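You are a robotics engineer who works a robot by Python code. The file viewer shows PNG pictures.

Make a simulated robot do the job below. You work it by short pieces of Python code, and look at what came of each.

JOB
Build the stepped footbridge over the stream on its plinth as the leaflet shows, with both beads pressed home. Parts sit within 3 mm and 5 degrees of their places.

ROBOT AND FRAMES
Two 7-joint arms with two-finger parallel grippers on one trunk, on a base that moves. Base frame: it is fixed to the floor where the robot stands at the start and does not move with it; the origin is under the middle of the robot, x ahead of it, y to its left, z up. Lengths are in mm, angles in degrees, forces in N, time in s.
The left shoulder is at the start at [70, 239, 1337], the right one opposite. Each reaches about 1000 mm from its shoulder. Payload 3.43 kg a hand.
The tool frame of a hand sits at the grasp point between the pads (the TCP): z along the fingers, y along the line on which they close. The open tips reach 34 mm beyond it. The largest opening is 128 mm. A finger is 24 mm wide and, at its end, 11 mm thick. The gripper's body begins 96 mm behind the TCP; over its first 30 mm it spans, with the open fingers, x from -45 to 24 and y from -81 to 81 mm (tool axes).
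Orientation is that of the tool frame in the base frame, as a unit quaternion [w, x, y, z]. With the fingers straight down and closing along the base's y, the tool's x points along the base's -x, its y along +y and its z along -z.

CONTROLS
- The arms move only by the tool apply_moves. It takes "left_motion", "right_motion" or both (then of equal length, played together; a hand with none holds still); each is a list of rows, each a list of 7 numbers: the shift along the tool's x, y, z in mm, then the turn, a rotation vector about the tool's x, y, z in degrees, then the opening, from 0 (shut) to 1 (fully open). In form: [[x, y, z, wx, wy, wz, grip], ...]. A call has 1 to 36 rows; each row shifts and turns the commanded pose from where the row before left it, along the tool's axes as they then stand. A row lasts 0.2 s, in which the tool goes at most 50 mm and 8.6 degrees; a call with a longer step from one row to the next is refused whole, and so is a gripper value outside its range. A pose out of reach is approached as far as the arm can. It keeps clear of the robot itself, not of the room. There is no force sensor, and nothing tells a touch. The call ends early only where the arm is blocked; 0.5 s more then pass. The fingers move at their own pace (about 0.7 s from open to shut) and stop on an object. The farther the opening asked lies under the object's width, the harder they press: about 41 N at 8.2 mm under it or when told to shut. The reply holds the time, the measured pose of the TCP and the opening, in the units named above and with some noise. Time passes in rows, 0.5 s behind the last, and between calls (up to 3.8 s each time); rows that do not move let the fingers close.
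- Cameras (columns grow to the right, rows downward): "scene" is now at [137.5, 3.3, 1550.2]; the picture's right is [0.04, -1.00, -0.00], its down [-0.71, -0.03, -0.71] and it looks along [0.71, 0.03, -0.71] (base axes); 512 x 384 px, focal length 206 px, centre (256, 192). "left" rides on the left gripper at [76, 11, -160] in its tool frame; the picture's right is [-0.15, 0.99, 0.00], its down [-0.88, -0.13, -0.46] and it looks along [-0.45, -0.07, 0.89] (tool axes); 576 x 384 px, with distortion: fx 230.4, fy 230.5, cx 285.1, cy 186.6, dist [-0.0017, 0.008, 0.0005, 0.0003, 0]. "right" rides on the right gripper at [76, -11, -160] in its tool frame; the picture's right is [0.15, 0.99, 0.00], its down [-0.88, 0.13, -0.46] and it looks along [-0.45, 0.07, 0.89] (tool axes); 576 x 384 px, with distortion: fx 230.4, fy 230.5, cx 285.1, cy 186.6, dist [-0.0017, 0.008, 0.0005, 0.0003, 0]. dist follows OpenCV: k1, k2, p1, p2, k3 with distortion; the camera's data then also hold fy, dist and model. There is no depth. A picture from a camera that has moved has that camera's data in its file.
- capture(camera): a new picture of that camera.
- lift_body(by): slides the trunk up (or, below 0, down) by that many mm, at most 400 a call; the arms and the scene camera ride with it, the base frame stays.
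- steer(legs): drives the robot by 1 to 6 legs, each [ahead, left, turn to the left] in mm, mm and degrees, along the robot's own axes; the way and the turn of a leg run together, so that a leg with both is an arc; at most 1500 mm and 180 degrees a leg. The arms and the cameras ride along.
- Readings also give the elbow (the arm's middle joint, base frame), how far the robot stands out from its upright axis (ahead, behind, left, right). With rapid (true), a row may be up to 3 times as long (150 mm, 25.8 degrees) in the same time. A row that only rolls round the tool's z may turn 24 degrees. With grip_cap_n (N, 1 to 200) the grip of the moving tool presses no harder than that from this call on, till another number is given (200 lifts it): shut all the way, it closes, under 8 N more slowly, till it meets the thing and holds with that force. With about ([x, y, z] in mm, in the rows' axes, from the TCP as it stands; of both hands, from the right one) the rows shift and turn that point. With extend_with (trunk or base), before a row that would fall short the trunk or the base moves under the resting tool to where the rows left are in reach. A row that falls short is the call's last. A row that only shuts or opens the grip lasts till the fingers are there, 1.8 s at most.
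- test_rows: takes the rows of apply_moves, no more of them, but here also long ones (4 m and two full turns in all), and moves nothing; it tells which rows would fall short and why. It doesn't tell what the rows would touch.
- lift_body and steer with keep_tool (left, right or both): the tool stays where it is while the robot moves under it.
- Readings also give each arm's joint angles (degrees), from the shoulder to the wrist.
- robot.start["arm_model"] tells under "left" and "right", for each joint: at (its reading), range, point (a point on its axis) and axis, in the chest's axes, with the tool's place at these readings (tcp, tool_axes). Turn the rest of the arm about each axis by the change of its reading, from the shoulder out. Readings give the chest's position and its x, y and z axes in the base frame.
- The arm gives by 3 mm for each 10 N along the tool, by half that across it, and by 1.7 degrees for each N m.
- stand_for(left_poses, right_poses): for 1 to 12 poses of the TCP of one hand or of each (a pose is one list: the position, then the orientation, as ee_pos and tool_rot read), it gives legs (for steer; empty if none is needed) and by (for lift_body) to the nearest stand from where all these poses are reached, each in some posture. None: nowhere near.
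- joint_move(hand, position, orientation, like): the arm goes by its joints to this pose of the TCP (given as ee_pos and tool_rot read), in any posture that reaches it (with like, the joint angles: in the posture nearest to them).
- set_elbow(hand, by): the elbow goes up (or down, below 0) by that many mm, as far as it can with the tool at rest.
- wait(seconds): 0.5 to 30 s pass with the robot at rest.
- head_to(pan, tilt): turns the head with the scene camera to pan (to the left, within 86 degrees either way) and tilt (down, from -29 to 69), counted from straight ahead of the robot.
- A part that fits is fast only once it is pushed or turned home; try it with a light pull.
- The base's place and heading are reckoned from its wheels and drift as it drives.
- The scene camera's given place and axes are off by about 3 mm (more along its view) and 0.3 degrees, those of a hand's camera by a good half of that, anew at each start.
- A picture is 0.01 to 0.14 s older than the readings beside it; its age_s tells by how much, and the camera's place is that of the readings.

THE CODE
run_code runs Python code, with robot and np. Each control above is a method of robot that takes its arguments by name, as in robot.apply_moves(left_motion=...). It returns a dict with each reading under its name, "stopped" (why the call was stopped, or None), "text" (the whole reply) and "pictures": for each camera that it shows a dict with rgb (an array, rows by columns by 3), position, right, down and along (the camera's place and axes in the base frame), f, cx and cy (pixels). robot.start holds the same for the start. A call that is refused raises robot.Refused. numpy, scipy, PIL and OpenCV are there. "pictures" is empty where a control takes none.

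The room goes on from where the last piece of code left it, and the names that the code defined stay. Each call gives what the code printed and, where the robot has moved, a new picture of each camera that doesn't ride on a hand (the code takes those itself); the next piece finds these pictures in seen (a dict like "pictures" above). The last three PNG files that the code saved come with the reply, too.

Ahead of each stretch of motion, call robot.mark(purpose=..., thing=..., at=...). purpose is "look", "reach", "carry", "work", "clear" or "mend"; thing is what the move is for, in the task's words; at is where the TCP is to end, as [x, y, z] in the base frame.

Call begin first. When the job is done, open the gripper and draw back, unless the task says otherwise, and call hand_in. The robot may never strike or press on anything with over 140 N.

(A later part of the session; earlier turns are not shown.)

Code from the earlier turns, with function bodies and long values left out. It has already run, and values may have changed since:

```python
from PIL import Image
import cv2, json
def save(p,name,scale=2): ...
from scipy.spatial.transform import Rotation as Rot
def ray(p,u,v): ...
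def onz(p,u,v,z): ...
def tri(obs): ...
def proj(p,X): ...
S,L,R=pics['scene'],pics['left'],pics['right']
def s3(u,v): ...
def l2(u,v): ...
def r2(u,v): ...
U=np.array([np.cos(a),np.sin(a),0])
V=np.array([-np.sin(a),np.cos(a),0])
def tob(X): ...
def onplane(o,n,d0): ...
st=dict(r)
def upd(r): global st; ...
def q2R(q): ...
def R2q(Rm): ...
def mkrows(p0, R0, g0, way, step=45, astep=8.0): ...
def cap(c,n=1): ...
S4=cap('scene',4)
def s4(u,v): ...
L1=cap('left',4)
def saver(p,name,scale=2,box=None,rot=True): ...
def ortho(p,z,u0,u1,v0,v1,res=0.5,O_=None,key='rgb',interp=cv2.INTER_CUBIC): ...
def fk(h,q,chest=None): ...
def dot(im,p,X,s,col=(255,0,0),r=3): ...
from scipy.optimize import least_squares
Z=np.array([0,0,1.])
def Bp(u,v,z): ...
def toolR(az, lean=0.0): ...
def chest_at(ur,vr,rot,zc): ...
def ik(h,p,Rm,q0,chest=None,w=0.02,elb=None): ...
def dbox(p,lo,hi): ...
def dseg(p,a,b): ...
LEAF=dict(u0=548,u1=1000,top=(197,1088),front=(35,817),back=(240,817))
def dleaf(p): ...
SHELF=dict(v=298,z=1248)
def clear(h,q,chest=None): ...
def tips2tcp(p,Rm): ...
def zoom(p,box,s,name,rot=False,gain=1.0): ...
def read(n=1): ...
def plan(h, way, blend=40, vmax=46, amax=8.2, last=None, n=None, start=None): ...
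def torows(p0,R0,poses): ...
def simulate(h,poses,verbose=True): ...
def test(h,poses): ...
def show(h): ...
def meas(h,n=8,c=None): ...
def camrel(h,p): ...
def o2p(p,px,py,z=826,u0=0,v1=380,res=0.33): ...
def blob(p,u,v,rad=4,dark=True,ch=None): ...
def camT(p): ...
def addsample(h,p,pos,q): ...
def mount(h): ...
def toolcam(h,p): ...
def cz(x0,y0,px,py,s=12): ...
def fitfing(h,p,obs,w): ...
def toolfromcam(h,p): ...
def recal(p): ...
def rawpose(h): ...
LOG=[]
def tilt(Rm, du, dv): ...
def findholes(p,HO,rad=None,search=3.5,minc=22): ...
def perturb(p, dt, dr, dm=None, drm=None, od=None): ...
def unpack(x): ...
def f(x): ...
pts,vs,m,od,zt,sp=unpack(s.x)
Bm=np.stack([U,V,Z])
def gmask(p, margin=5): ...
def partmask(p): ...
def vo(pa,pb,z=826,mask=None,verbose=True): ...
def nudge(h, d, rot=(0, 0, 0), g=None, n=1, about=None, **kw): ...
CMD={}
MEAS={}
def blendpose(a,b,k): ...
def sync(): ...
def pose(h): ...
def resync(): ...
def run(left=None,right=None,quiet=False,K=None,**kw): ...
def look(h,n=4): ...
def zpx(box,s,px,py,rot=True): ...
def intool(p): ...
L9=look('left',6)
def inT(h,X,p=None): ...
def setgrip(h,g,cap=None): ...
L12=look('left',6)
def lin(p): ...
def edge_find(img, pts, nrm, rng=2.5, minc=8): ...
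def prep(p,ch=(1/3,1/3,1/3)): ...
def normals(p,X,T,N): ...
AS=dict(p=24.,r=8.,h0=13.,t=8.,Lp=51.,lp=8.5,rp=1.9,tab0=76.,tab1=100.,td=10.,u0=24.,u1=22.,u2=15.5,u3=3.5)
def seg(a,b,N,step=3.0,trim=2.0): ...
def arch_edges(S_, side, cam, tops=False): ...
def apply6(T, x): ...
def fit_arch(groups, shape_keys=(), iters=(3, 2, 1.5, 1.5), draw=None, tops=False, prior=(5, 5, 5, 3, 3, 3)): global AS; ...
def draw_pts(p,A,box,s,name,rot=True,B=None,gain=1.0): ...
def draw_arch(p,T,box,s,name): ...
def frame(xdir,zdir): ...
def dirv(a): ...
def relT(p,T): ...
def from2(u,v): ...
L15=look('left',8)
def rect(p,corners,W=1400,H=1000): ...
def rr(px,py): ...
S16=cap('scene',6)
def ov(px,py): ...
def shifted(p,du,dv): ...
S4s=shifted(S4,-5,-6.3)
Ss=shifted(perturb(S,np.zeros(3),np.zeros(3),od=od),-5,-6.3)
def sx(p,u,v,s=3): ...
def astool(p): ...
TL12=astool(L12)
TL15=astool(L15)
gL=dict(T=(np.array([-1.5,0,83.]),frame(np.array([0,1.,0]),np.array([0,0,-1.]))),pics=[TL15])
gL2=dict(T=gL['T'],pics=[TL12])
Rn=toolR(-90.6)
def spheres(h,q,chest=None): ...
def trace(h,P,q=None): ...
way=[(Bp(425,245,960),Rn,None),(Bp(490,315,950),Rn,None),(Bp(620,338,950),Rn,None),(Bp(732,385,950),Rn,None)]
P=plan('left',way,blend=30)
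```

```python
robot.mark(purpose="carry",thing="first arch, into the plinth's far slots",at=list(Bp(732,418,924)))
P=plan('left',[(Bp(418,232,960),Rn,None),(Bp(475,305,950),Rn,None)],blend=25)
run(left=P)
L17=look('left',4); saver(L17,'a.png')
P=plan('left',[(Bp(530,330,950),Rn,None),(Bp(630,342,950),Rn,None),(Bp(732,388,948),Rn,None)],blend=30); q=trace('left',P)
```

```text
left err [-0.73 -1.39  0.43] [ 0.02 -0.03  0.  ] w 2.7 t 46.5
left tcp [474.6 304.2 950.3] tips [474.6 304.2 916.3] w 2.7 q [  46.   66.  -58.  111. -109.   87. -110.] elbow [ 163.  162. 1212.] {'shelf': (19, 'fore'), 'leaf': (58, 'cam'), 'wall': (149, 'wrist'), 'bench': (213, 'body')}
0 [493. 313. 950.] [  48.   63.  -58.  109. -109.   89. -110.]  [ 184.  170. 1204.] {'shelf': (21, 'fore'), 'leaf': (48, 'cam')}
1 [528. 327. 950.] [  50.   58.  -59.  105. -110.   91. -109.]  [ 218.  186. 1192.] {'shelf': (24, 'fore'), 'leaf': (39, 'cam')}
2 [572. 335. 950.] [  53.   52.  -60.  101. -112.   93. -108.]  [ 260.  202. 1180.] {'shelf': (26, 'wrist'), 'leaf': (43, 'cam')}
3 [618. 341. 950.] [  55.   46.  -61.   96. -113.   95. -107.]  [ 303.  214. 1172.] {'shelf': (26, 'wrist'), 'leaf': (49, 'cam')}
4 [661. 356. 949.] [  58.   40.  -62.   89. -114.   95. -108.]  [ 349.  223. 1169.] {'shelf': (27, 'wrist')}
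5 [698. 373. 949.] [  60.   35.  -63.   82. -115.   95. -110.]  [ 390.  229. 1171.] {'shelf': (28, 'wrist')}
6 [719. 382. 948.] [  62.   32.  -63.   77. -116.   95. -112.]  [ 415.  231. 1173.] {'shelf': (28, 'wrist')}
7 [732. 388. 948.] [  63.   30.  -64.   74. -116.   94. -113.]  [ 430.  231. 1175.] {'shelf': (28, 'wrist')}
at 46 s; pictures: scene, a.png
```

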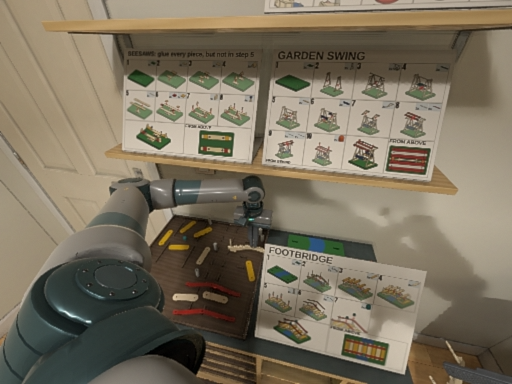

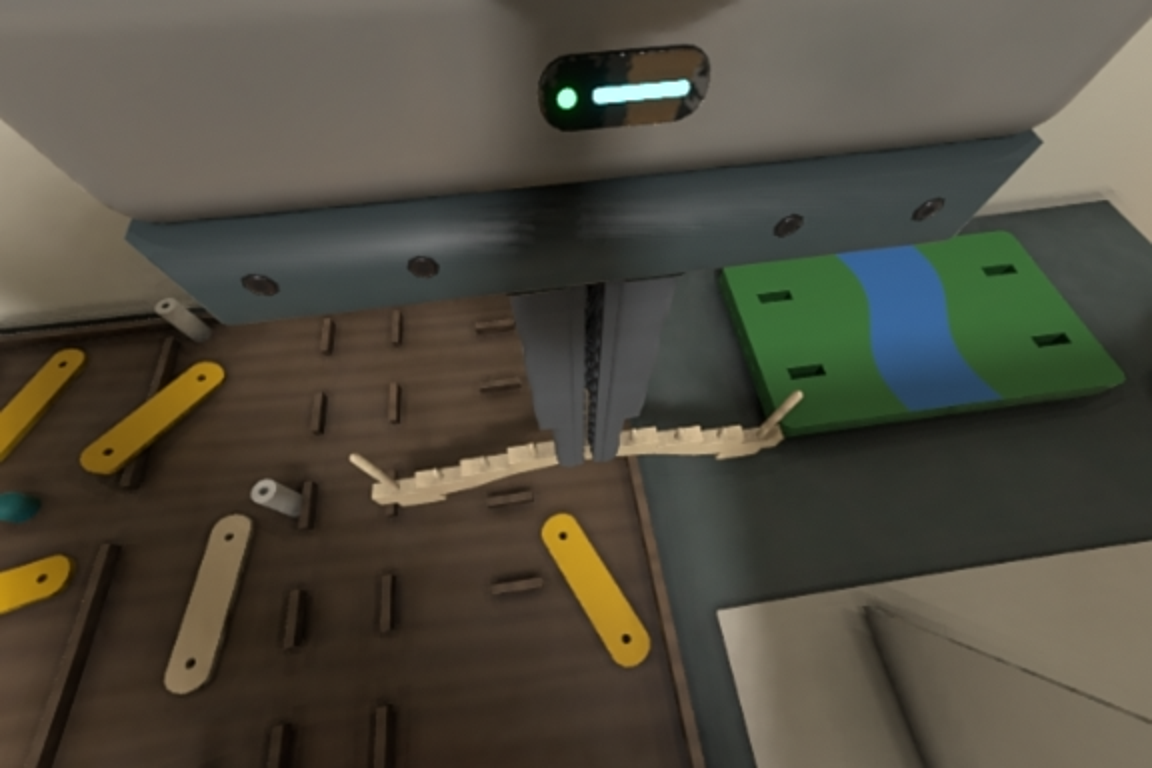

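```python
PS=dict(sx=87.5,sy=32.,sl=12.3,sw=4.2,X=120.,Y=70.)
def plinth_edges(S_):
    E=[]
    def add(a,b,N,n,kind=0,tr=0.2):
        a=np.array(a,float);b=np.array(b,float);T=(b-a)/np.linalg.norm(b-a)
        for s in np.linspace(tr,1-tr,n): E.append((a+(b-a)*s,T,np.array(N,float),kind))
    for sx_ in(-1,1):
        for sy_ in(-1,1):
            cx,cy=sx_*S_['sx'],sy_*S_['sy']
            for s in(-1,1):
                add((cx-S_['sl'],cy+s*S_['sw'],0),(cx+S_['sl'],cy+s*S_['sw'],0),(0,-s,0),7,0,0.15)
                add((cx+s*S_['sl'],cy-S_['sw'],0),(cx+s*S_['sl'],cy+S_['sw'],0),(-s,0,0),3,0,0.33)
    for s in(-1,1):
        add((s*S_['X'],-S_['Y'],0),(s*S_['X'],S_['Y'],0),(s,0,0),14,1,0.08)
        for a_,b_ in((-S_['X'],-45),(45,S_['X'])): add((a_,s*S_['Y'],0),(b_,s*S_['Y'],0),(0,s,0),8,1,0.1)
    return [np.array([e[i] for e in E]) for i in range(4)]
def arch_mask(p,T,margin=3):
    m=np.full((384,576),255,np.uint8); o,Ra=T
    def hull(pts): cv2.fillConvexPoly(m,cv2.convexHull(np.round(proj(p,np.array(pts,float)@Ra.T+o)).astype(np.int32)),0)
    for k in range(-4,5):
        z=12+(4-abs(k))*8; lo=[24,18,6,0,0][abs(k)]
        hull([[k*24+x,y,zz] for x in(-12,12) for y in(-4,4) for zz in(lo,z)])
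        hull([[k*24+x,y,zz] for x in(-2,2) for y in(-2,2) for zz in(z,z+(50 if k%4==0 else 8))])
    for s in(-1,1): hull([[s*x,y,zz] for x in(75,100) for y in(-4,4) for zz in(-10,0)])
    return cv2.erode(m,np.ones((2*margin+1,2*margin+1),np.uint8))
def fit_plinth(T,pics,keys=(),iters=(3,2,1.5),prior=(10,10,10,0.12,0.12,3),free_views=False):
    for rng in iters:
        data=[]
        for p in pics:
            o,Ra=T; X,Tg,N,kd=plinth_edges(PS); a,n=normals(p,X@Ra.T+o,Tg@Ra.T,N@Ra.T)
            m=gmask(p,2)
            if 'mask' in p: m=m&p['mask']
            ins=(a[:,0]>4)&(a[:,0]<571)&(a[:,1]>4)&(a[:,1]<379); ins&=m[np.clip(a[:,1].astype(int),0,383),np.clip(a[:,0].astype(int),0,575)]>0
            off,b,ok=edge_find(prep(p,(0.1,0.9,0)),a,n,rng,minc=4); ok&=ins
            data.append((p,ok,(a+off[:,None]*n)[ok],n[ok],kd[ok]))
        nv=6*len(pics) if free_views else 0
        def f(x):
            S_=dict(PS)
            for i,k in enumerate(keys): S_[k]+=x[6+nv+i]
            o,Ra=apply6(T,x[:6]); X=plinth_edges(S_)[0]@Ra.T+o; e=[]
            for i,(p,ok,tg,n,kd) in enumerate(data):
                q=perturb(p,x[6+6*i:9+6*i],x[9+6*i:12+6*i]) if free_views else p
                e.append(((proj(q,X[ok])-tg)*n).sum(1)/np.where(kd==1,0.35,0.2))
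            e+=[x[:6]/np.array(prior),x[6:6+nv]/np.tile([.5,.5,.5,.08,.08,.08],nv//6),x[6+nv:]/5]
            return np.concatenate(e)
        s=least_squares(f,np.zeros(6+nv+len(keys)),loss='soft_l1',max_nfev=20)
        T=apply6(T,s.x[:6])
        for i,k in enumerate(keys): PS[k]+=s.x[6+nv+i]
    sd=np.sqrt(np.diag(np.linalg.inv(s.jac.T@s.jac)))
    with np.printoptions(precision=2): print('plinth n',[int(d[1].sum()) for d in data],'med',round(np.median(np.abs(s.fun))*0.25,3),tob(T[0]),'yaw',round(np.degrees(np.arctan2(T[1][:,0]@V,T[1][:,0]@U)),2),'sd',sd[:6], s.x[6:6+nv] if nv else '')
    return T
def worldT(p,T): return p['tcp']+p['Rt']@T[0],p['Rt']@T[1]
A1=gL['T']
c=[tob(onz(L17,*rr(*uv),843)) for uv in[(775,297),(999,270),(806,372),(1051,340)]]; print(np.array(c))
c0=np.mean(c,0); L17['mask']=arch_mask(L17,worldT(L17,A1))
TP=(Bp(*c0),frame(dirv(-0.6),Z))
TP=fit_plinth(TP,[L17],('sx','sl','sw','X','Y'),iters=(4,3,2,1.5)); print({k:round(float(v),2) for k,v in PS.items()})
draw_pts(L17,proj(L17,plinth_edges(PS)[0]@TP[1].T+TP[0]),(0,150,230,290),6,'a.png',gain=1.4)
```

```text
[[635.2 419.8 843. ]
 [810.4 417.5 843. ]
 [633.9 356.  843. ]
 [809.7 353.7 843. ]]
plinth n [114] med 0.054 [723.81 387.52 841.73] yaw -0.74 sd [0.49 0.29 0.49 0.09 0.1  0.06] 
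{'sx': 88.29, 'sy': 32.0, 'sl': 12.27, 'sw': 4.23, 'X': 118.54, 'Y': 75.27}
at 46 s; pictures: a.png
```

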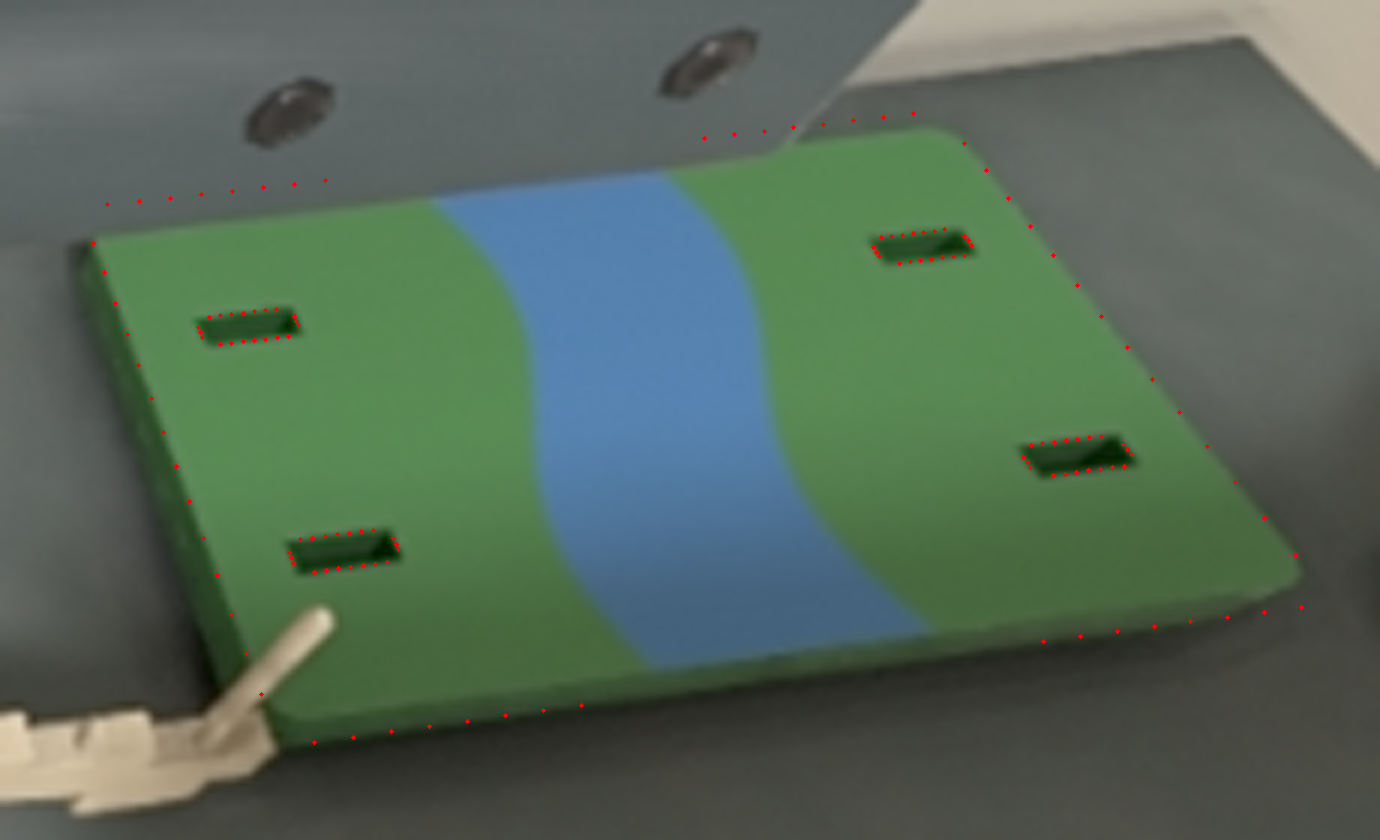

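```python
PS.update(Y=70.,sx=88.)
def tool_for(Tw,Trel):
    Rt=Tw[1]@Trel[1].T; return Tw[0]-Rt@Trel[0],Rt
def archT(TP,dy,dz,dx=0): return TP[0]+TP[1]@np.array([dx,dy,dz]),TP[1]
print(Bm@worldT(L17,A1)[1])
def flipA(T): return T[0],T[1]@np.diag([-1,-1,1.])
if (worldT(L17,A1)[1][:,0]@U)<0: A1=flipA(A1)
p1,R1_=tool_for(archT(TP,14,19),A1); print(tob(p1))
P=plan('left',[(Bp(530,330,950),Rn,None),(Bp(630,345,949),R1_,None),(p1+3*Z-12*U-7*V,R1_,None),(p1,R1_,None)],blend=30,last=8); simulate('left',P)
run(left=P)
L18=look('left',8); saver(L18,'a.png')
L18['mask']=arch_mask(L18,worldT(L18,A1),2)
TP=fit_plinth(TP,[L18],('sl','sw','X'),iters=(3,2,1.5)); print({k:round(float(v),2) for k,v in PS.items()})
T18=astool(L18); T18['tops']=True; T18['ch']=(1,0,0); g=dict(T=A1,pics=[T18]); fit_arch([g],('t',),iters=(2,1.5,1.5))
with np.printoptions(precision=3): print(g['T'],AS['t'])
o,Ra=worldT(L18,g['T']); cam=Ra.T@(L18['position']-o)
draw_pts(L18,proj(L18,plinth_edges(PS)[0]@TP[1].T+TP[0]),(160,80,420,220),6,'b.png',gain=1.3,B=proj(L18,arch_edges(AS,np.sign(cam[1]),cam,True)[0]@Ra.T+o))
```

```text
[[-1. -0. -0.]
 [ 0. -1. -0.]
 [-0. -0.  1.]]
[724.4 400.9 941.8]
left 9 rows; end q [  63.   30.  -64.   70. -115.   94. -116.] elbow [ 432.  232. 1177.] {'shelf': (21, 'fore', 0), 'leaf': (39, 'cam', 1), 'wall': (49, 'wrist', 8), 'bench': (204, 'body', 8)}
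left err [ 0.74  1.17 -0.57] [ 0.13  0.   -0.03] w 2.7 t 48.7
left tcp [724.9 401.6 941.5] tips [724.6 401.2 907.5] w 2.7 q [  63.   30.  -64.   71. -115.   93. -116.] elbow [ 430.  237. 1178.] {'shelf': (27, 'elbow'), 'leaf': (84, 'elbow'), 'wall': (48, 'wrist'), 'bench': (203, 'body')}
plinth n [93] med 0.048 [724.44 386.39 842.96] yaw -0.78 sd [0.08 0.04 0.16 0.1  0.09 0.03] 
{'sx': 88.0, 'sy': 32.0, 'sl': 12.29, 'sw': 4.13, 'X': 117.94, 'Y': 70.0}
n [107] med 0.08761779750416429 bias [0.13] sd [0.09 0.13 0.33 0.17 0.2  0.07]
(array([-1.699,  0.142, 80.848]), array([[-0.007, -1.   ,  0.015],
       [-1.   ,  0.007, -0.004],
       [ 0.004, -0.015, -1.   ]])) 7.754085592343712
at 49 s; pictures: scene, a.png, b.png
```

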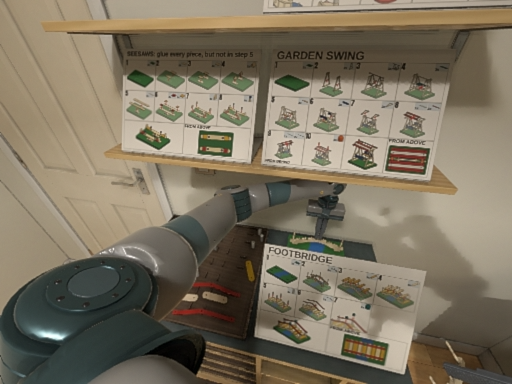

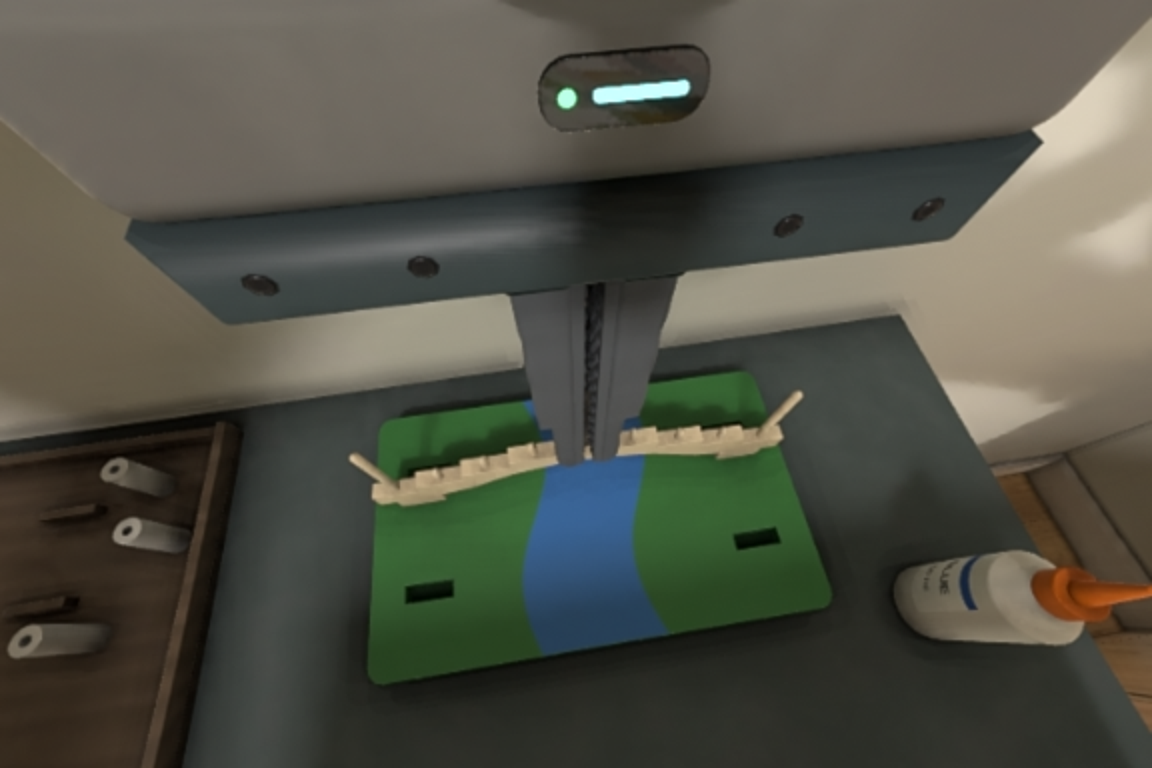

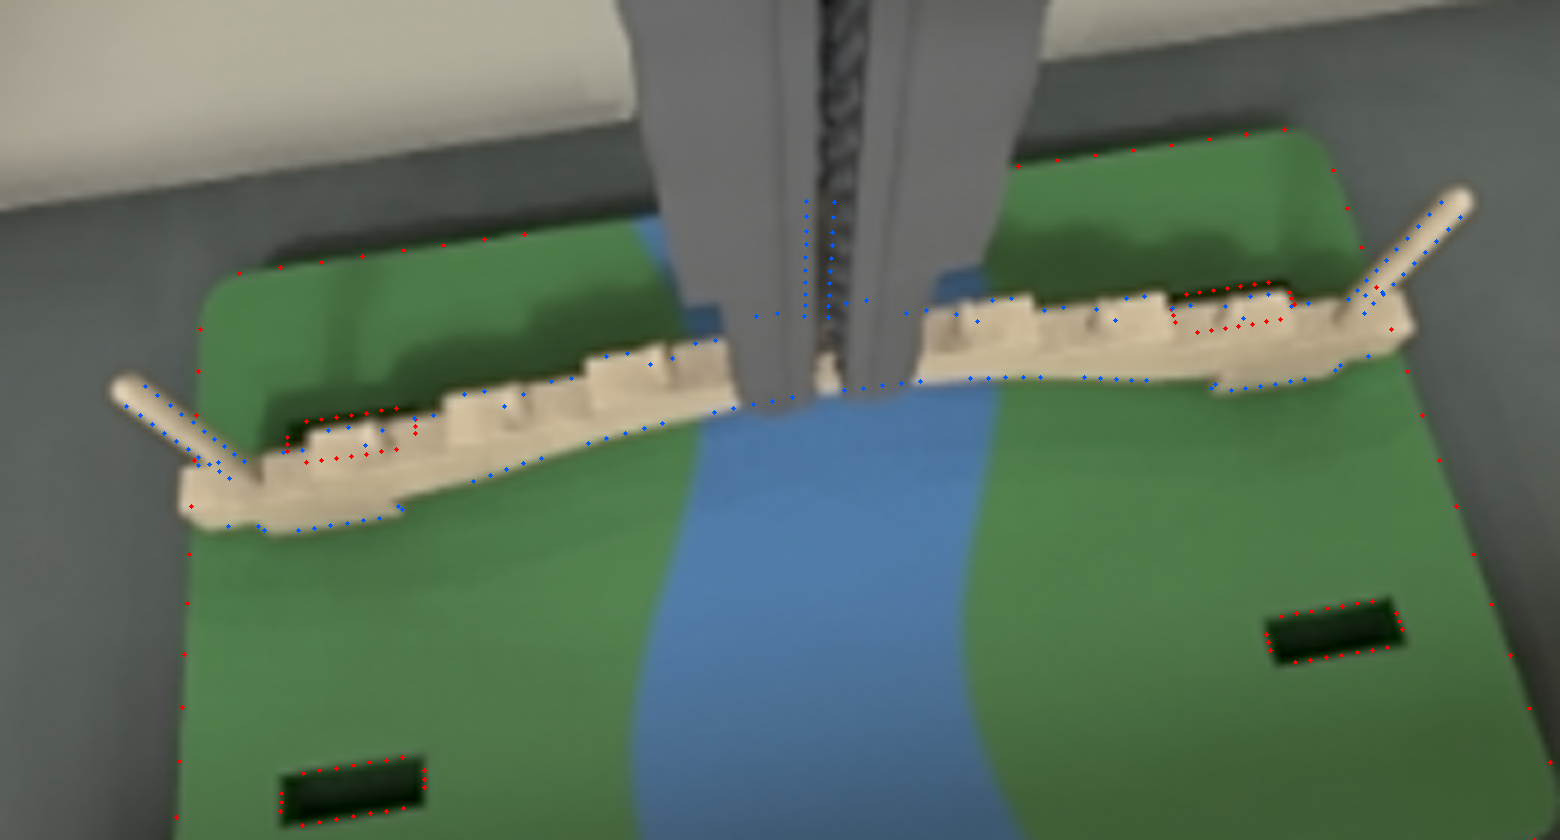

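```python
AS['t']=7.8
def relTT(A,B): return A[1].T@(B[0]-A[0]),A[1].T@B[1]
def rvd(Rm): return np.degrees(Rot.from_matrix(Rm).as_rotvec())
def goal_cmd(h,Tnow,Tgoal,rotmask=(1,1,1)):
    # the commanded pose that takes a held thing from Tnow to Tgoal (both as seen in the last picture)
    rv=Bm@rvd(Tgoal[1]@Tnow[1].T)*np.array(rotmask); dR=Rot.from_rotvec(np.radians(Bm.T@rv)).as_matrix()
    p0,R0=CMD[h]; pm=MEAS[h][0]
    return p0+(Tgoal[0]+dR@(pm-Tnow[0])-pm), dR@R0
def see_arch(p,Trel,name='b.png',box=(160,80,420,220)):
    global TP
    Tt=astool(p); Tt['tops']=True; Tt['ch']=(1,0,0); g=dict(T=Trel,pics=[Tt]); fit_arch([g],(),iters=(2,1.5,1.5),prior=(3,3,3,0.5,0.5,3))
    Aw=worldT(p,g['T']); p['mask']=arch_mask(p,Aw,2)
    for T_ in placed: p['mask']&=arch_mask(p,archT(TP,T_,0),2)
    TP=fit_plinth(TP,[p],(),iters=(3,2,1.5))
    rel=relTT(TP,Aw)
    with np.printoptions(precision=2): print('in hand',g['T'][0],rvd(g['T'][1]@Trel[1].T),'| on plinth',rel[0],rvd(rel[1]),'tabs',rel[0]+rel[1]@np.array([-88,0,-9.5]),rel[0]+rel[1]@np.array([88,0,-9.5]))
    o,Ra=Aw; cam=Ra.T@(p['position']-o)
    draw_pts(p,proj(p,plinth_edges(PS)[0]@TP[1].T+TP[0]),box,6,name,gain=1.3,B=proj(p,arch_edges(AS,np.sign(cam[1]),cam,True)[0]@Ra.T+o))
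    return g['T'],Aw
placed=[]
A1,Aw=see_arch(L18,g['T'])
p1,R1_=goal_cmd('left',Aw,archT(TP,32,12.8),(0.5,0.5,1))
run(left=plan('left',[(p1+3*Z-4*V,R1_,None),(p1,R1_,None)],blend=4,last=4),K=0,quiet=True)
L19=look('left',8); A1,Aw=see_arch(L19,A1)
a=np.concatenate([cv2.resize(L19['rgbf'][125:165,345:395],None,fx=14,fy=14,interpolation=cv2.INTER_CUBIC)[::-1,::-1],cv2.resize(L19['rgbf'][145:185,178:228],None,fx=14,fy=14,interpolation=cv2.INTER_CUBIC)[::-1,::-1]],1)
Image.fromarray((255*(np.clip(a,0,255)/255)**0.65).astype(np.uint8)).save('a.png')
```

```text
n [106] med 0.09006138565463459 bias [0.12] sd [0.09 0.09 0.26 0.12 0.18 0.06]
plinth n [93] med 0.046 [724.43 386.39 842.96] yaw -0.78 sd [0.08 0.04 0.12 0.1  0.09 0.03] 
in hand [-1.74  0.16 80.95] [ 0.01 -0.05  0.01] | on plinth [-0.11 16.55 17.36] [0.43 0.62 0.17] tabs [-88.21  16.35   8.8 ] [87.78 16.89  6.91]
left err [-0.84  1.25 -1.02] [-0.11  0.18  0.13] w 2.7 t 49.7
n [109] med 0.07710697025682348 bias [0.12] sd [0.09 0.09 0.25 0.12 0.17 0.06]
plinth n [93] med 0.056 [722.98 387.43 841.94] yaw -0.79 sd [0.08 0.03 0.12 0.1  0.09 0.02] 
in hand [-1.85  0.13 81.16] [ 0.2  -0.11  0.06] | on plinth [ 0.08 31.63 12.8 ] [0.12 0.27 0.09] tabs [-87.96  31.51   3.71] [88.04 31.78  2.88]
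at 50 s; pictures: scene, b.png, a.png
```

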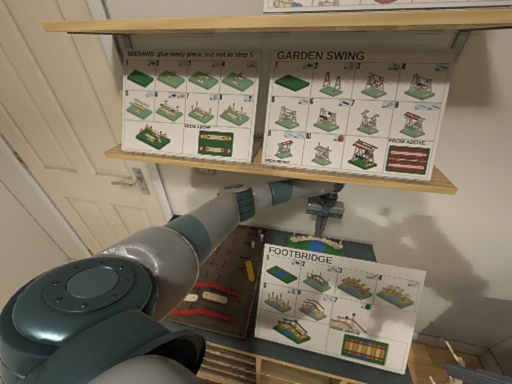

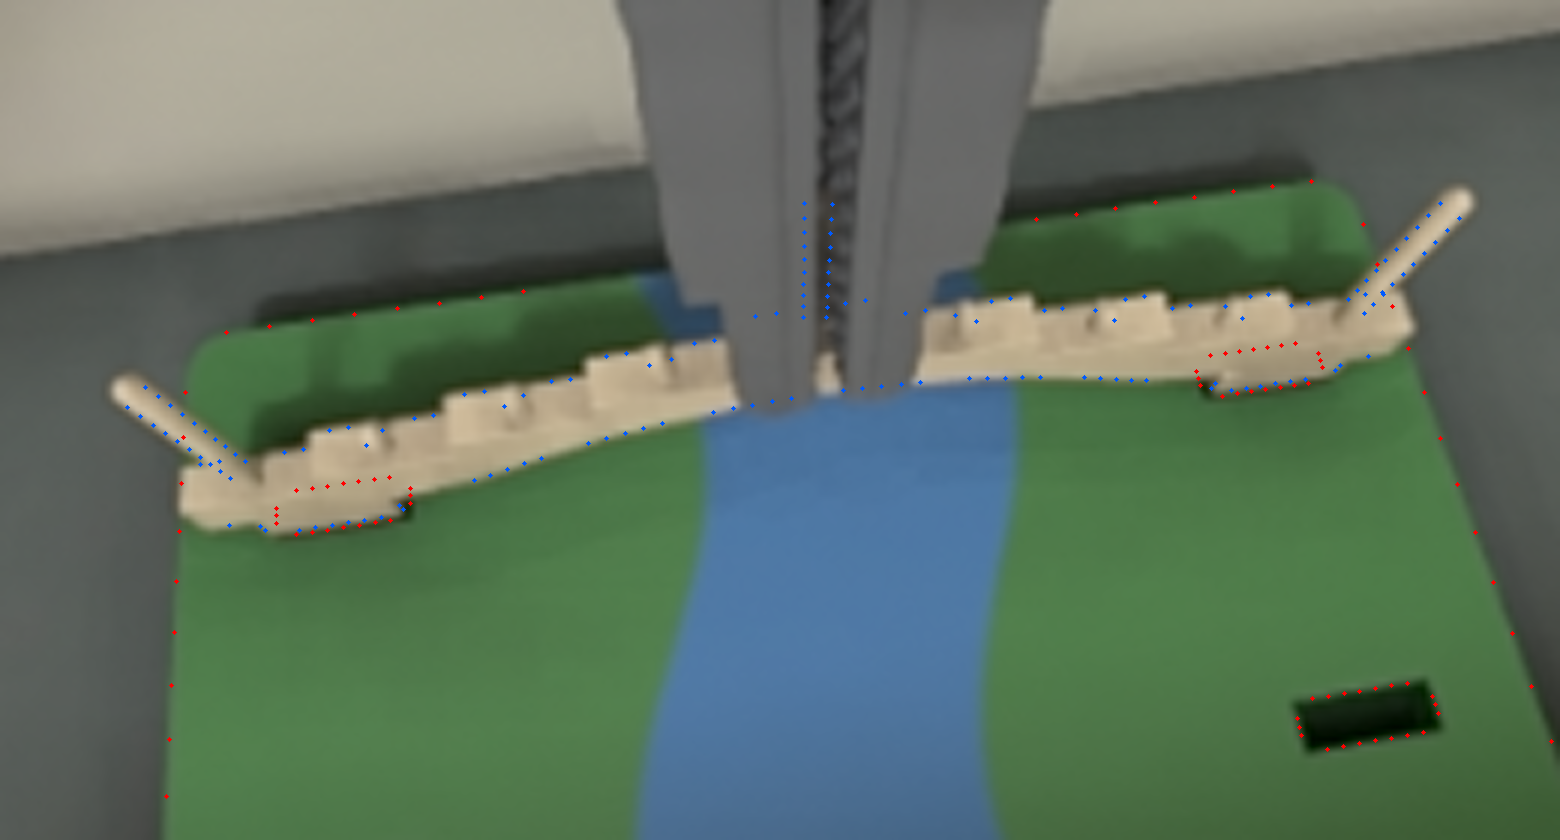

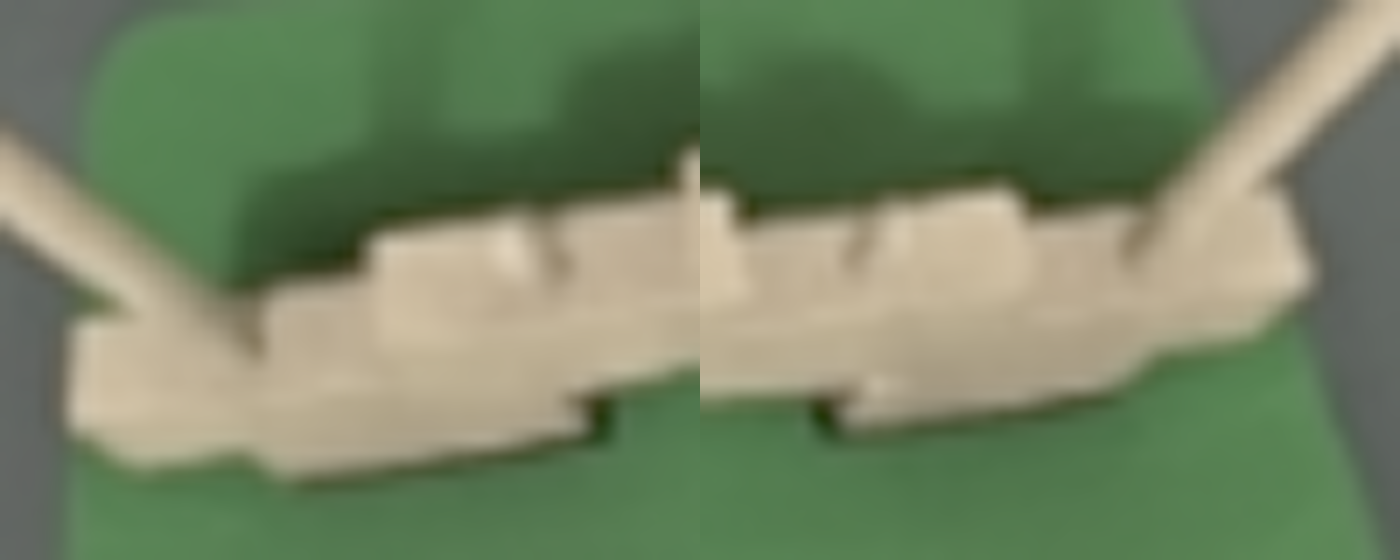

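```python
p1,R1_=goal_cmd('left',Aw,archT(TP,32,11.0),(0.5,0.5,1))
run(left=[(p1,R1_,0),(p1-3*Z,R1_,0),(p1-6*Z,R1_,0)],K=0,quiet=True)
L20=look('left',8); A1,Aw=see_arch(L20,A1)
```

```text
left err [-0.48  1.92  4.67] [0.13 0.07 0.27] w 2.7 t 50.6
n [104] med 0.07662831783009585 bias [0.14] sd [0.09 0.1  0.27 0.13 0.2  0.07]
plinth n [94] med 0.053 [723.86 387.75 842.33] yaw -0.74 sd [0.08 0.03 0.12 0.1  0.09 0.02] 
in hand [-1.88  0.23 81.24] [-0.13 -0.03 -0.01] | on plinth [-0.45 32.73 10.21] [0.32 0.13 0.09] tabs [-88.47  32.63   0.9 ] [87.53 32.92  0.51]
at 51 s; pictures: scene, b.png
```

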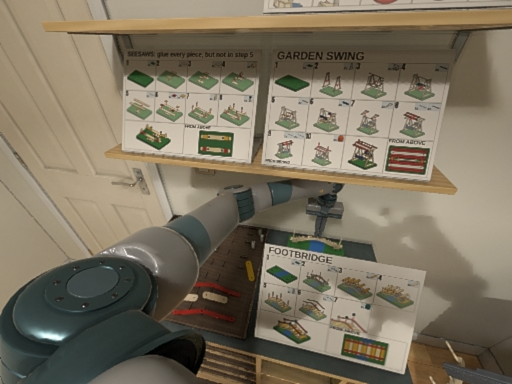

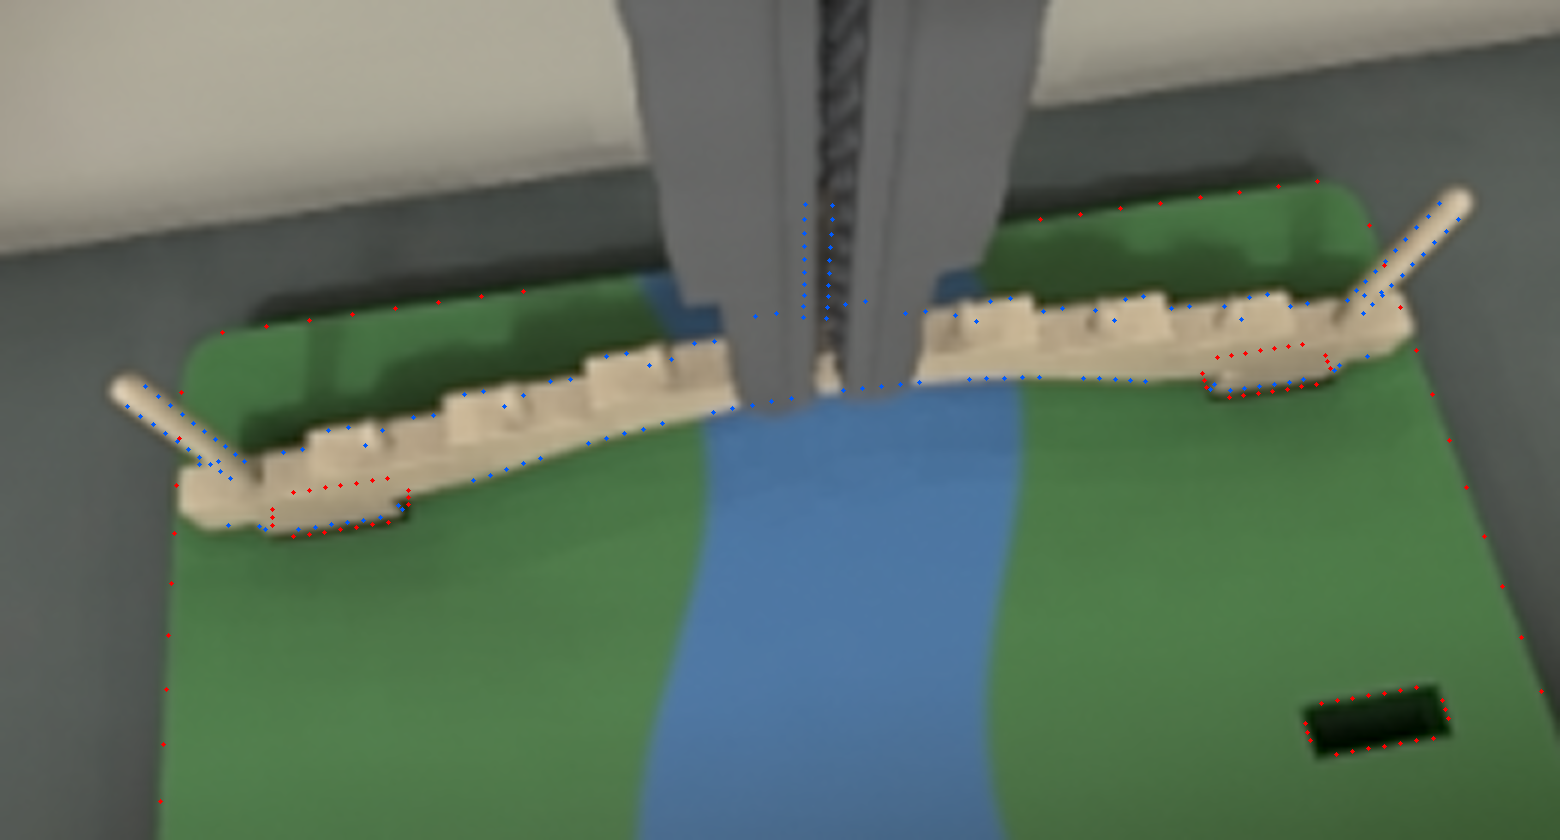

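```python
robot.mark(purpose="carry",thing="first arch, into the plinth's far slots",at=list(Bp(724,419,923)))
p0,R0=CMD['left']
run(left=[(p0+4.4*Z,R0,0),(p0+4.4*Z-0.6*V+0.3*U,R0,0)],K=0,quiet=True)
L21=look('left',8); A1,Aw=see_arch(L21,A1)
```

```text
left err [-0.79  2.73  0.35] [0.07 0.18 0.27] w 2.7 t 51.1
n [105] med 0.07300032644003944 bias [0.14] sd [0.09 0.09 0.25 0.12 0.19 0.07]
plinth n [94] med 0.047 [723.63 387.83 842.41] yaw -0.75 sd [0.08 0.03 0.11 0.1  0.09 0.02] 
in hand [-1.9   0.2  81.34] [0.1  0.01 0.05] | on plinth [-0.37 32.78 10.1 ] [0.23 0.06 0.06] tabs [-88.38  32.72   0.69] [87.62 32.92  0.51]
at 51 s; pictures: scene, b.png
```

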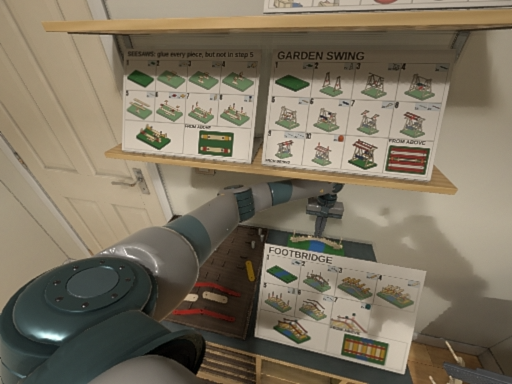

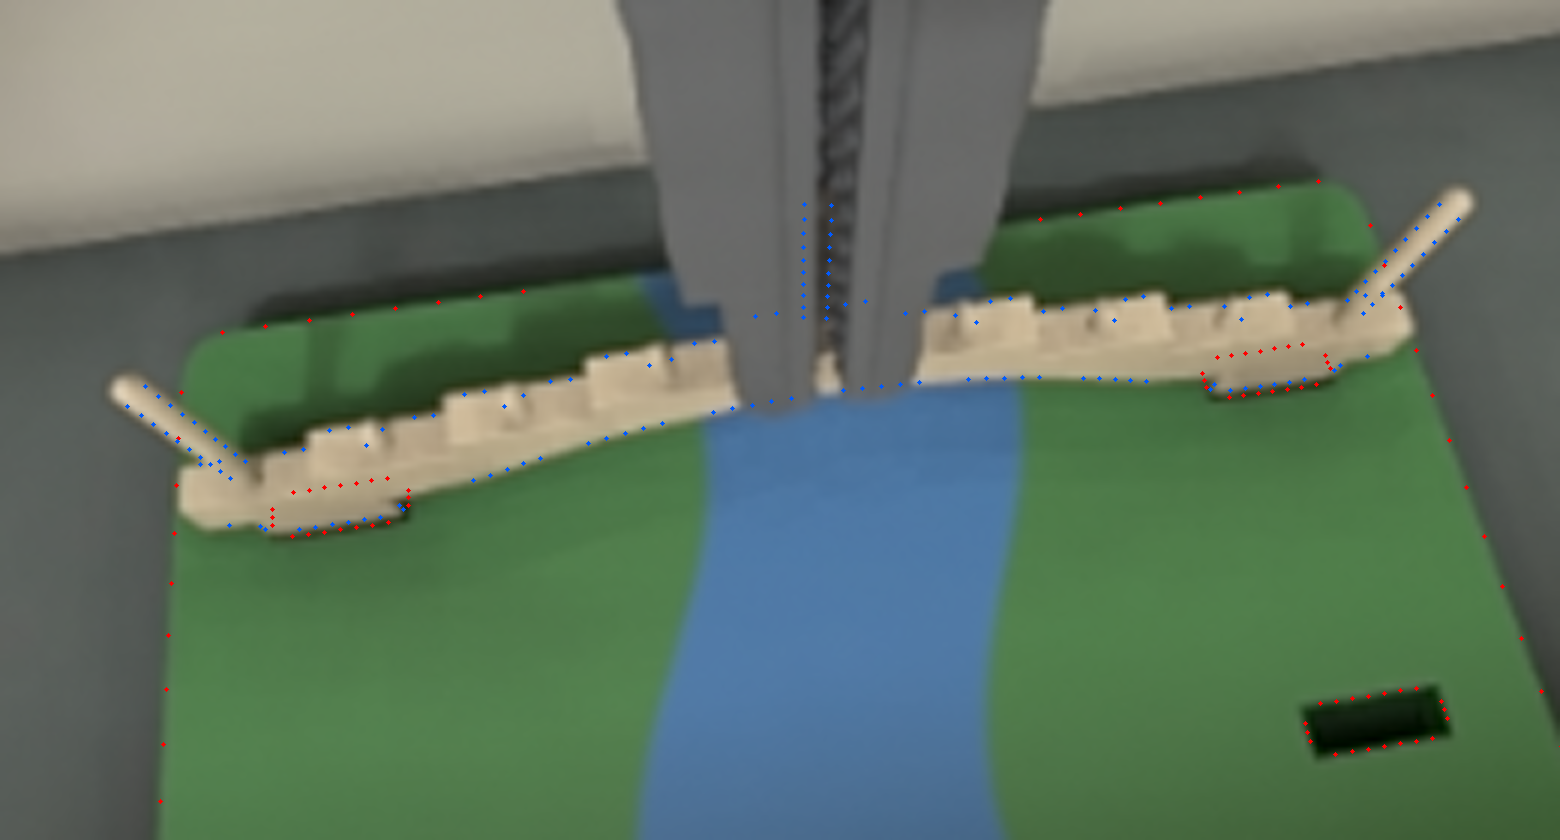

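```python
p0,R0=CMD['left']
run(left=[(p0+1.8*Z,R0,0)],K=0,quiet=True)
L22=look('left',8); A1,Aw=see_arch(L22,A1)
for l in LOG[-10:]:
    if l[0]=='left': print(l[1],tob(l[2][0]),tob(l[3][0]))
print(st['left_joint angles'],st['chest position'],st['robot x, y, heading'])
```

```text
left err [0.04 1.43 0.1 ] [-0.06 -0.01  0.08] w 2.7 t 51.7
n [107] med 0.07142750356989389 bias [0.11] sd [0.09 0.09 0.25 0.12 0.17 0.06]
plinth n [93] med 0.063 [724.17 387.25 842.73] yaw -0.92 sd [0.08 0.04 0.12 0.1  0.09 0.02] 
in hand [-1.84  0.12 81.12] [ 0.03  0.03 -0.  ] | on plinth [ 0.18 31.81 11.59] [ 0.13 -0.19  0.04] tabs [-87.78  31.77   1.8 ] [88.21 31.9   2.37]
48.7 [724.2 402.3 940.9] [725.7 401.9 941.4]
49.7 [724.2 417.  936.5] [723.7 419.5 935.5]
50.6 [724.4 419.3 934. ] [723.8 420.  933.6]
51.1 [724.4 419.5 934.1] [723.8 420.2 933.7]
51.7 [723.8 418.6 934.6] [725.3 418.7 935.8]
[63.7, 29.0, -64.0, 66.2, -114.9, 91.5, -119.1] [722.3, -576.0, 1339.1] [718.3, -578.3, 30.0]
at 52 s; pictures: scene, b.png
```

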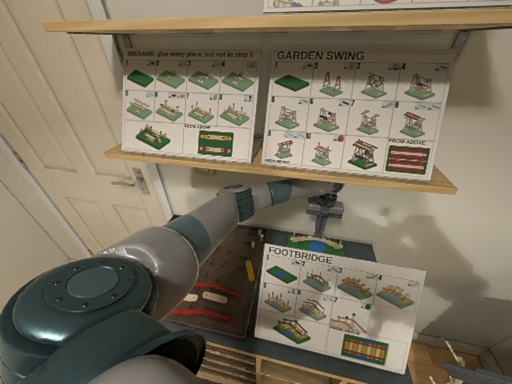

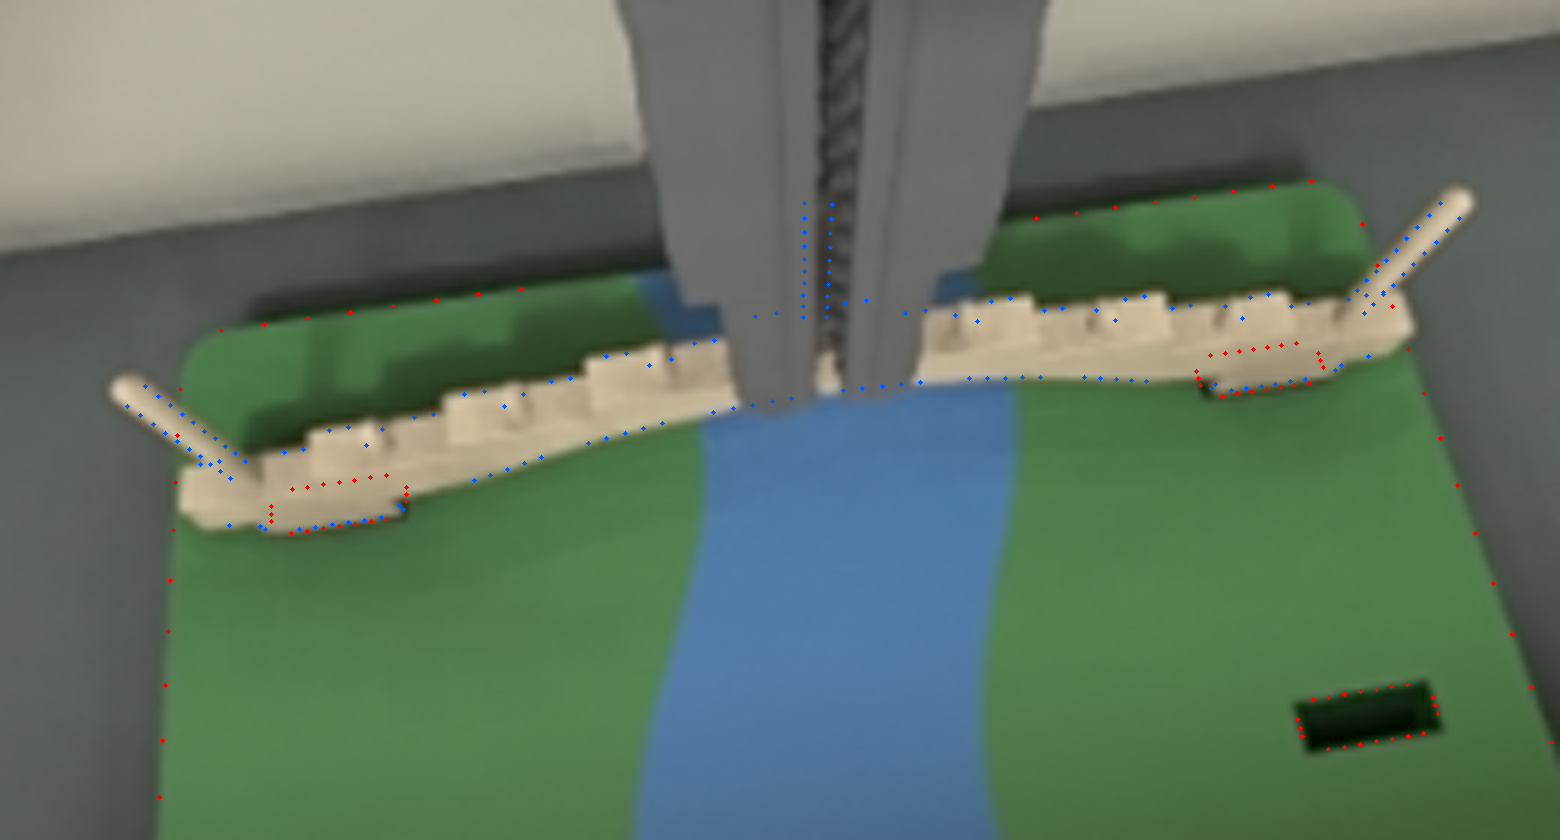

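```python
p0,R0=CMD['left']
run(left=[(p0-z*Z-0.1*U,R0,0) for z in (0.7,1.4,2.1,3.0,4.0)],K=0,quiet=True)
L23=look('left',8); A1,Aw=see_arch(L23,A1)
```

```text
left err [0.27 0.39 1.83] [-0.07  0.04  0.06] w 2.7 t 52.9
n [107] med 0.06536226232533998 bias [0.13] sd [0.09 0.09 0.25 0.12 0.17 0.06]
plinth n [92] med 0.044 [723.88 386.76 841.75] yaw -0.93 sd [0.08 0.03 0.12 0.1  0.09 0.02] 
in hand [-1.85  0.19 81.23] [0.02 0.03 0.04] | on plinth [ 0.49 31.26 10.22] [ 0.15 -0.04 -0.  ] tabs [-87.5   31.28   0.66] [88.5  31.28  0.78]
at 53 s; pictures: scene, b.png
```

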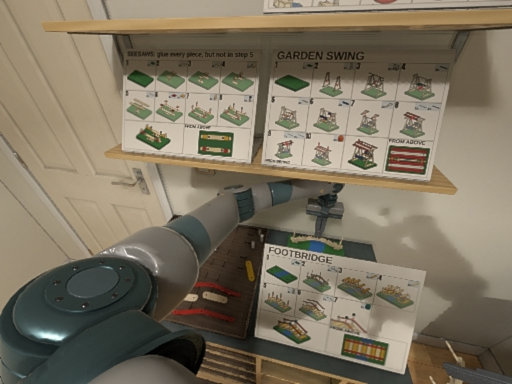

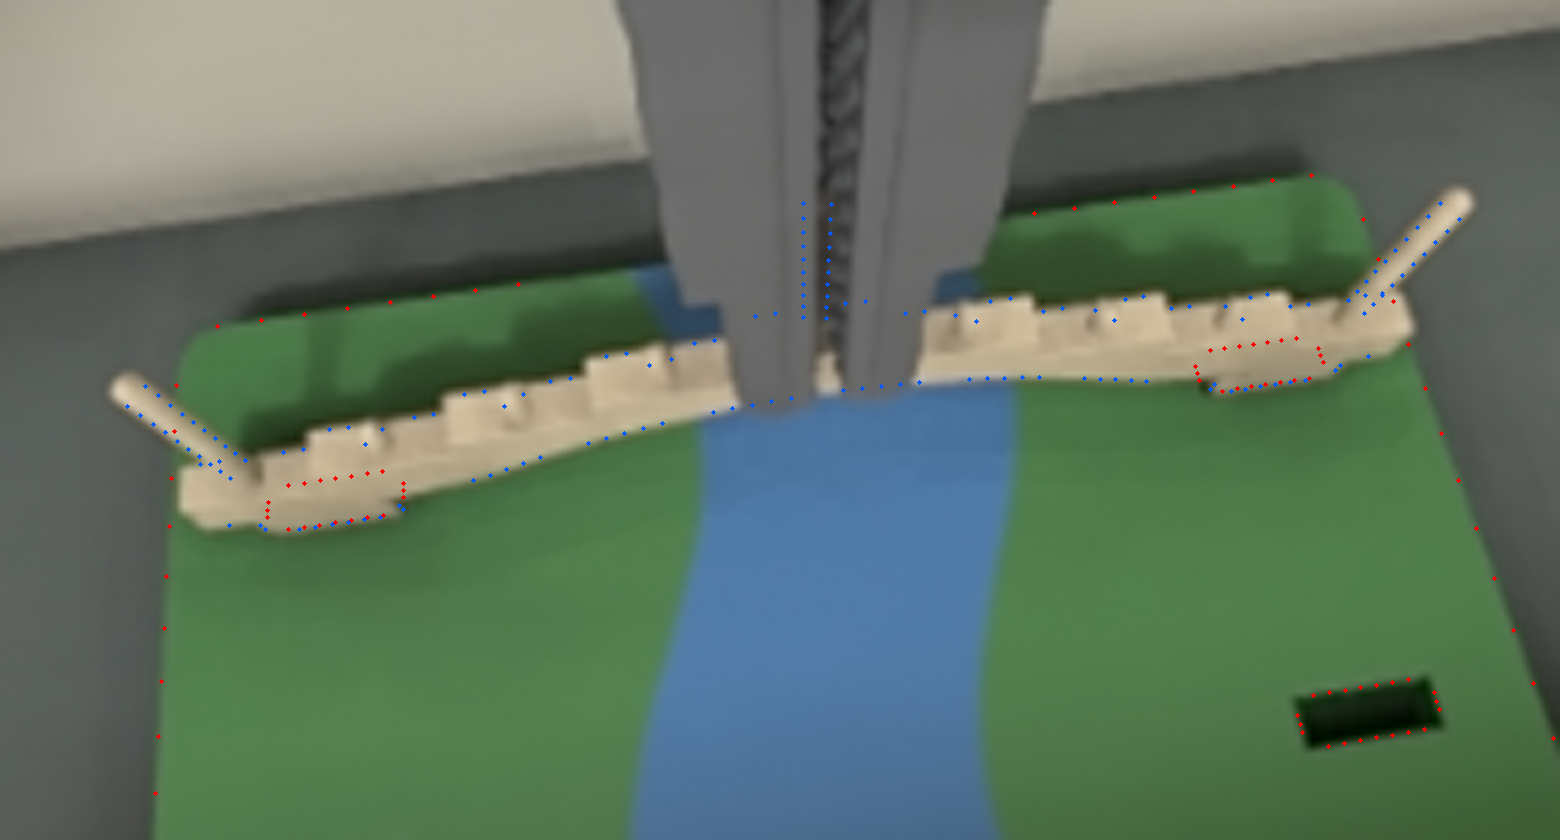

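```python
AS['td']=10.0
p0,R0=CMD['left']
run(left=[(p0+3.2*Z+0.45*V-0.15*U,R0,0),(p0+3.2*Z+0.45*V-0.15*U,R0,0)],K=0,quiet=True)
L24=look('left',8); A1,Aw=see_arch(L24,A1)
# did the plinth move against the background?
def bgmask(p):
    m=np.zeros((384,576),np.uint8); m[10:190,450:570]=255; m[40:130,5:140]=255; m[200:240,100:150]=255; return m
for q_ in (L20,L22,L24):
    qq=vo(L19,q_,840,mask=bgmask(L19),verbose=False); qq['mask']=q_['mask']; fit_plinth(TP,[qq],(),iters=(3,2,1.5))
```

```text
left err [-1.55  0.46  0.55] [-0.06 -0.04  0.2 ] w 2.7 t 53.7
n [107] med 0.08011457187904562 bias [0.09] sd [0.09 0.09 0.26 0.12 0.17 0.06]
plinth n [93] med 0.056 [723.27 386.81 842.9 ] yaw -0.81 sd [0.08 0.04 0.12 0.1  0.09 0.02] 
in hand [-1.9   0.12 81.1 ] [-0.04 -0.12 -0.04] | on plinth [-0.63 31.77 11.07] [ 0.2  -0.08  0.06] tabs [-88.62  31.71   1.44] [87.38 31.9   1.7 ]
plinth n [94] med 0.052 [723.58 387.29 841.28] yaw -0.76 sd [0.08 0.03 0.12 0.1  0.09 0.02] 
plinth n [93] med 0.067 [723.26 387.29 841.54] yaw -0.79 sd [0.08 0.04 0.12 0.1  0.09 0.02] 
plinth n [93] med 0.058 [722.82 387.4  841.39] yaw -0.8 sd [0.08 0.04 0.12 0.1  0.09 0.02]
at 54 s; pictures: scene, b.png
```

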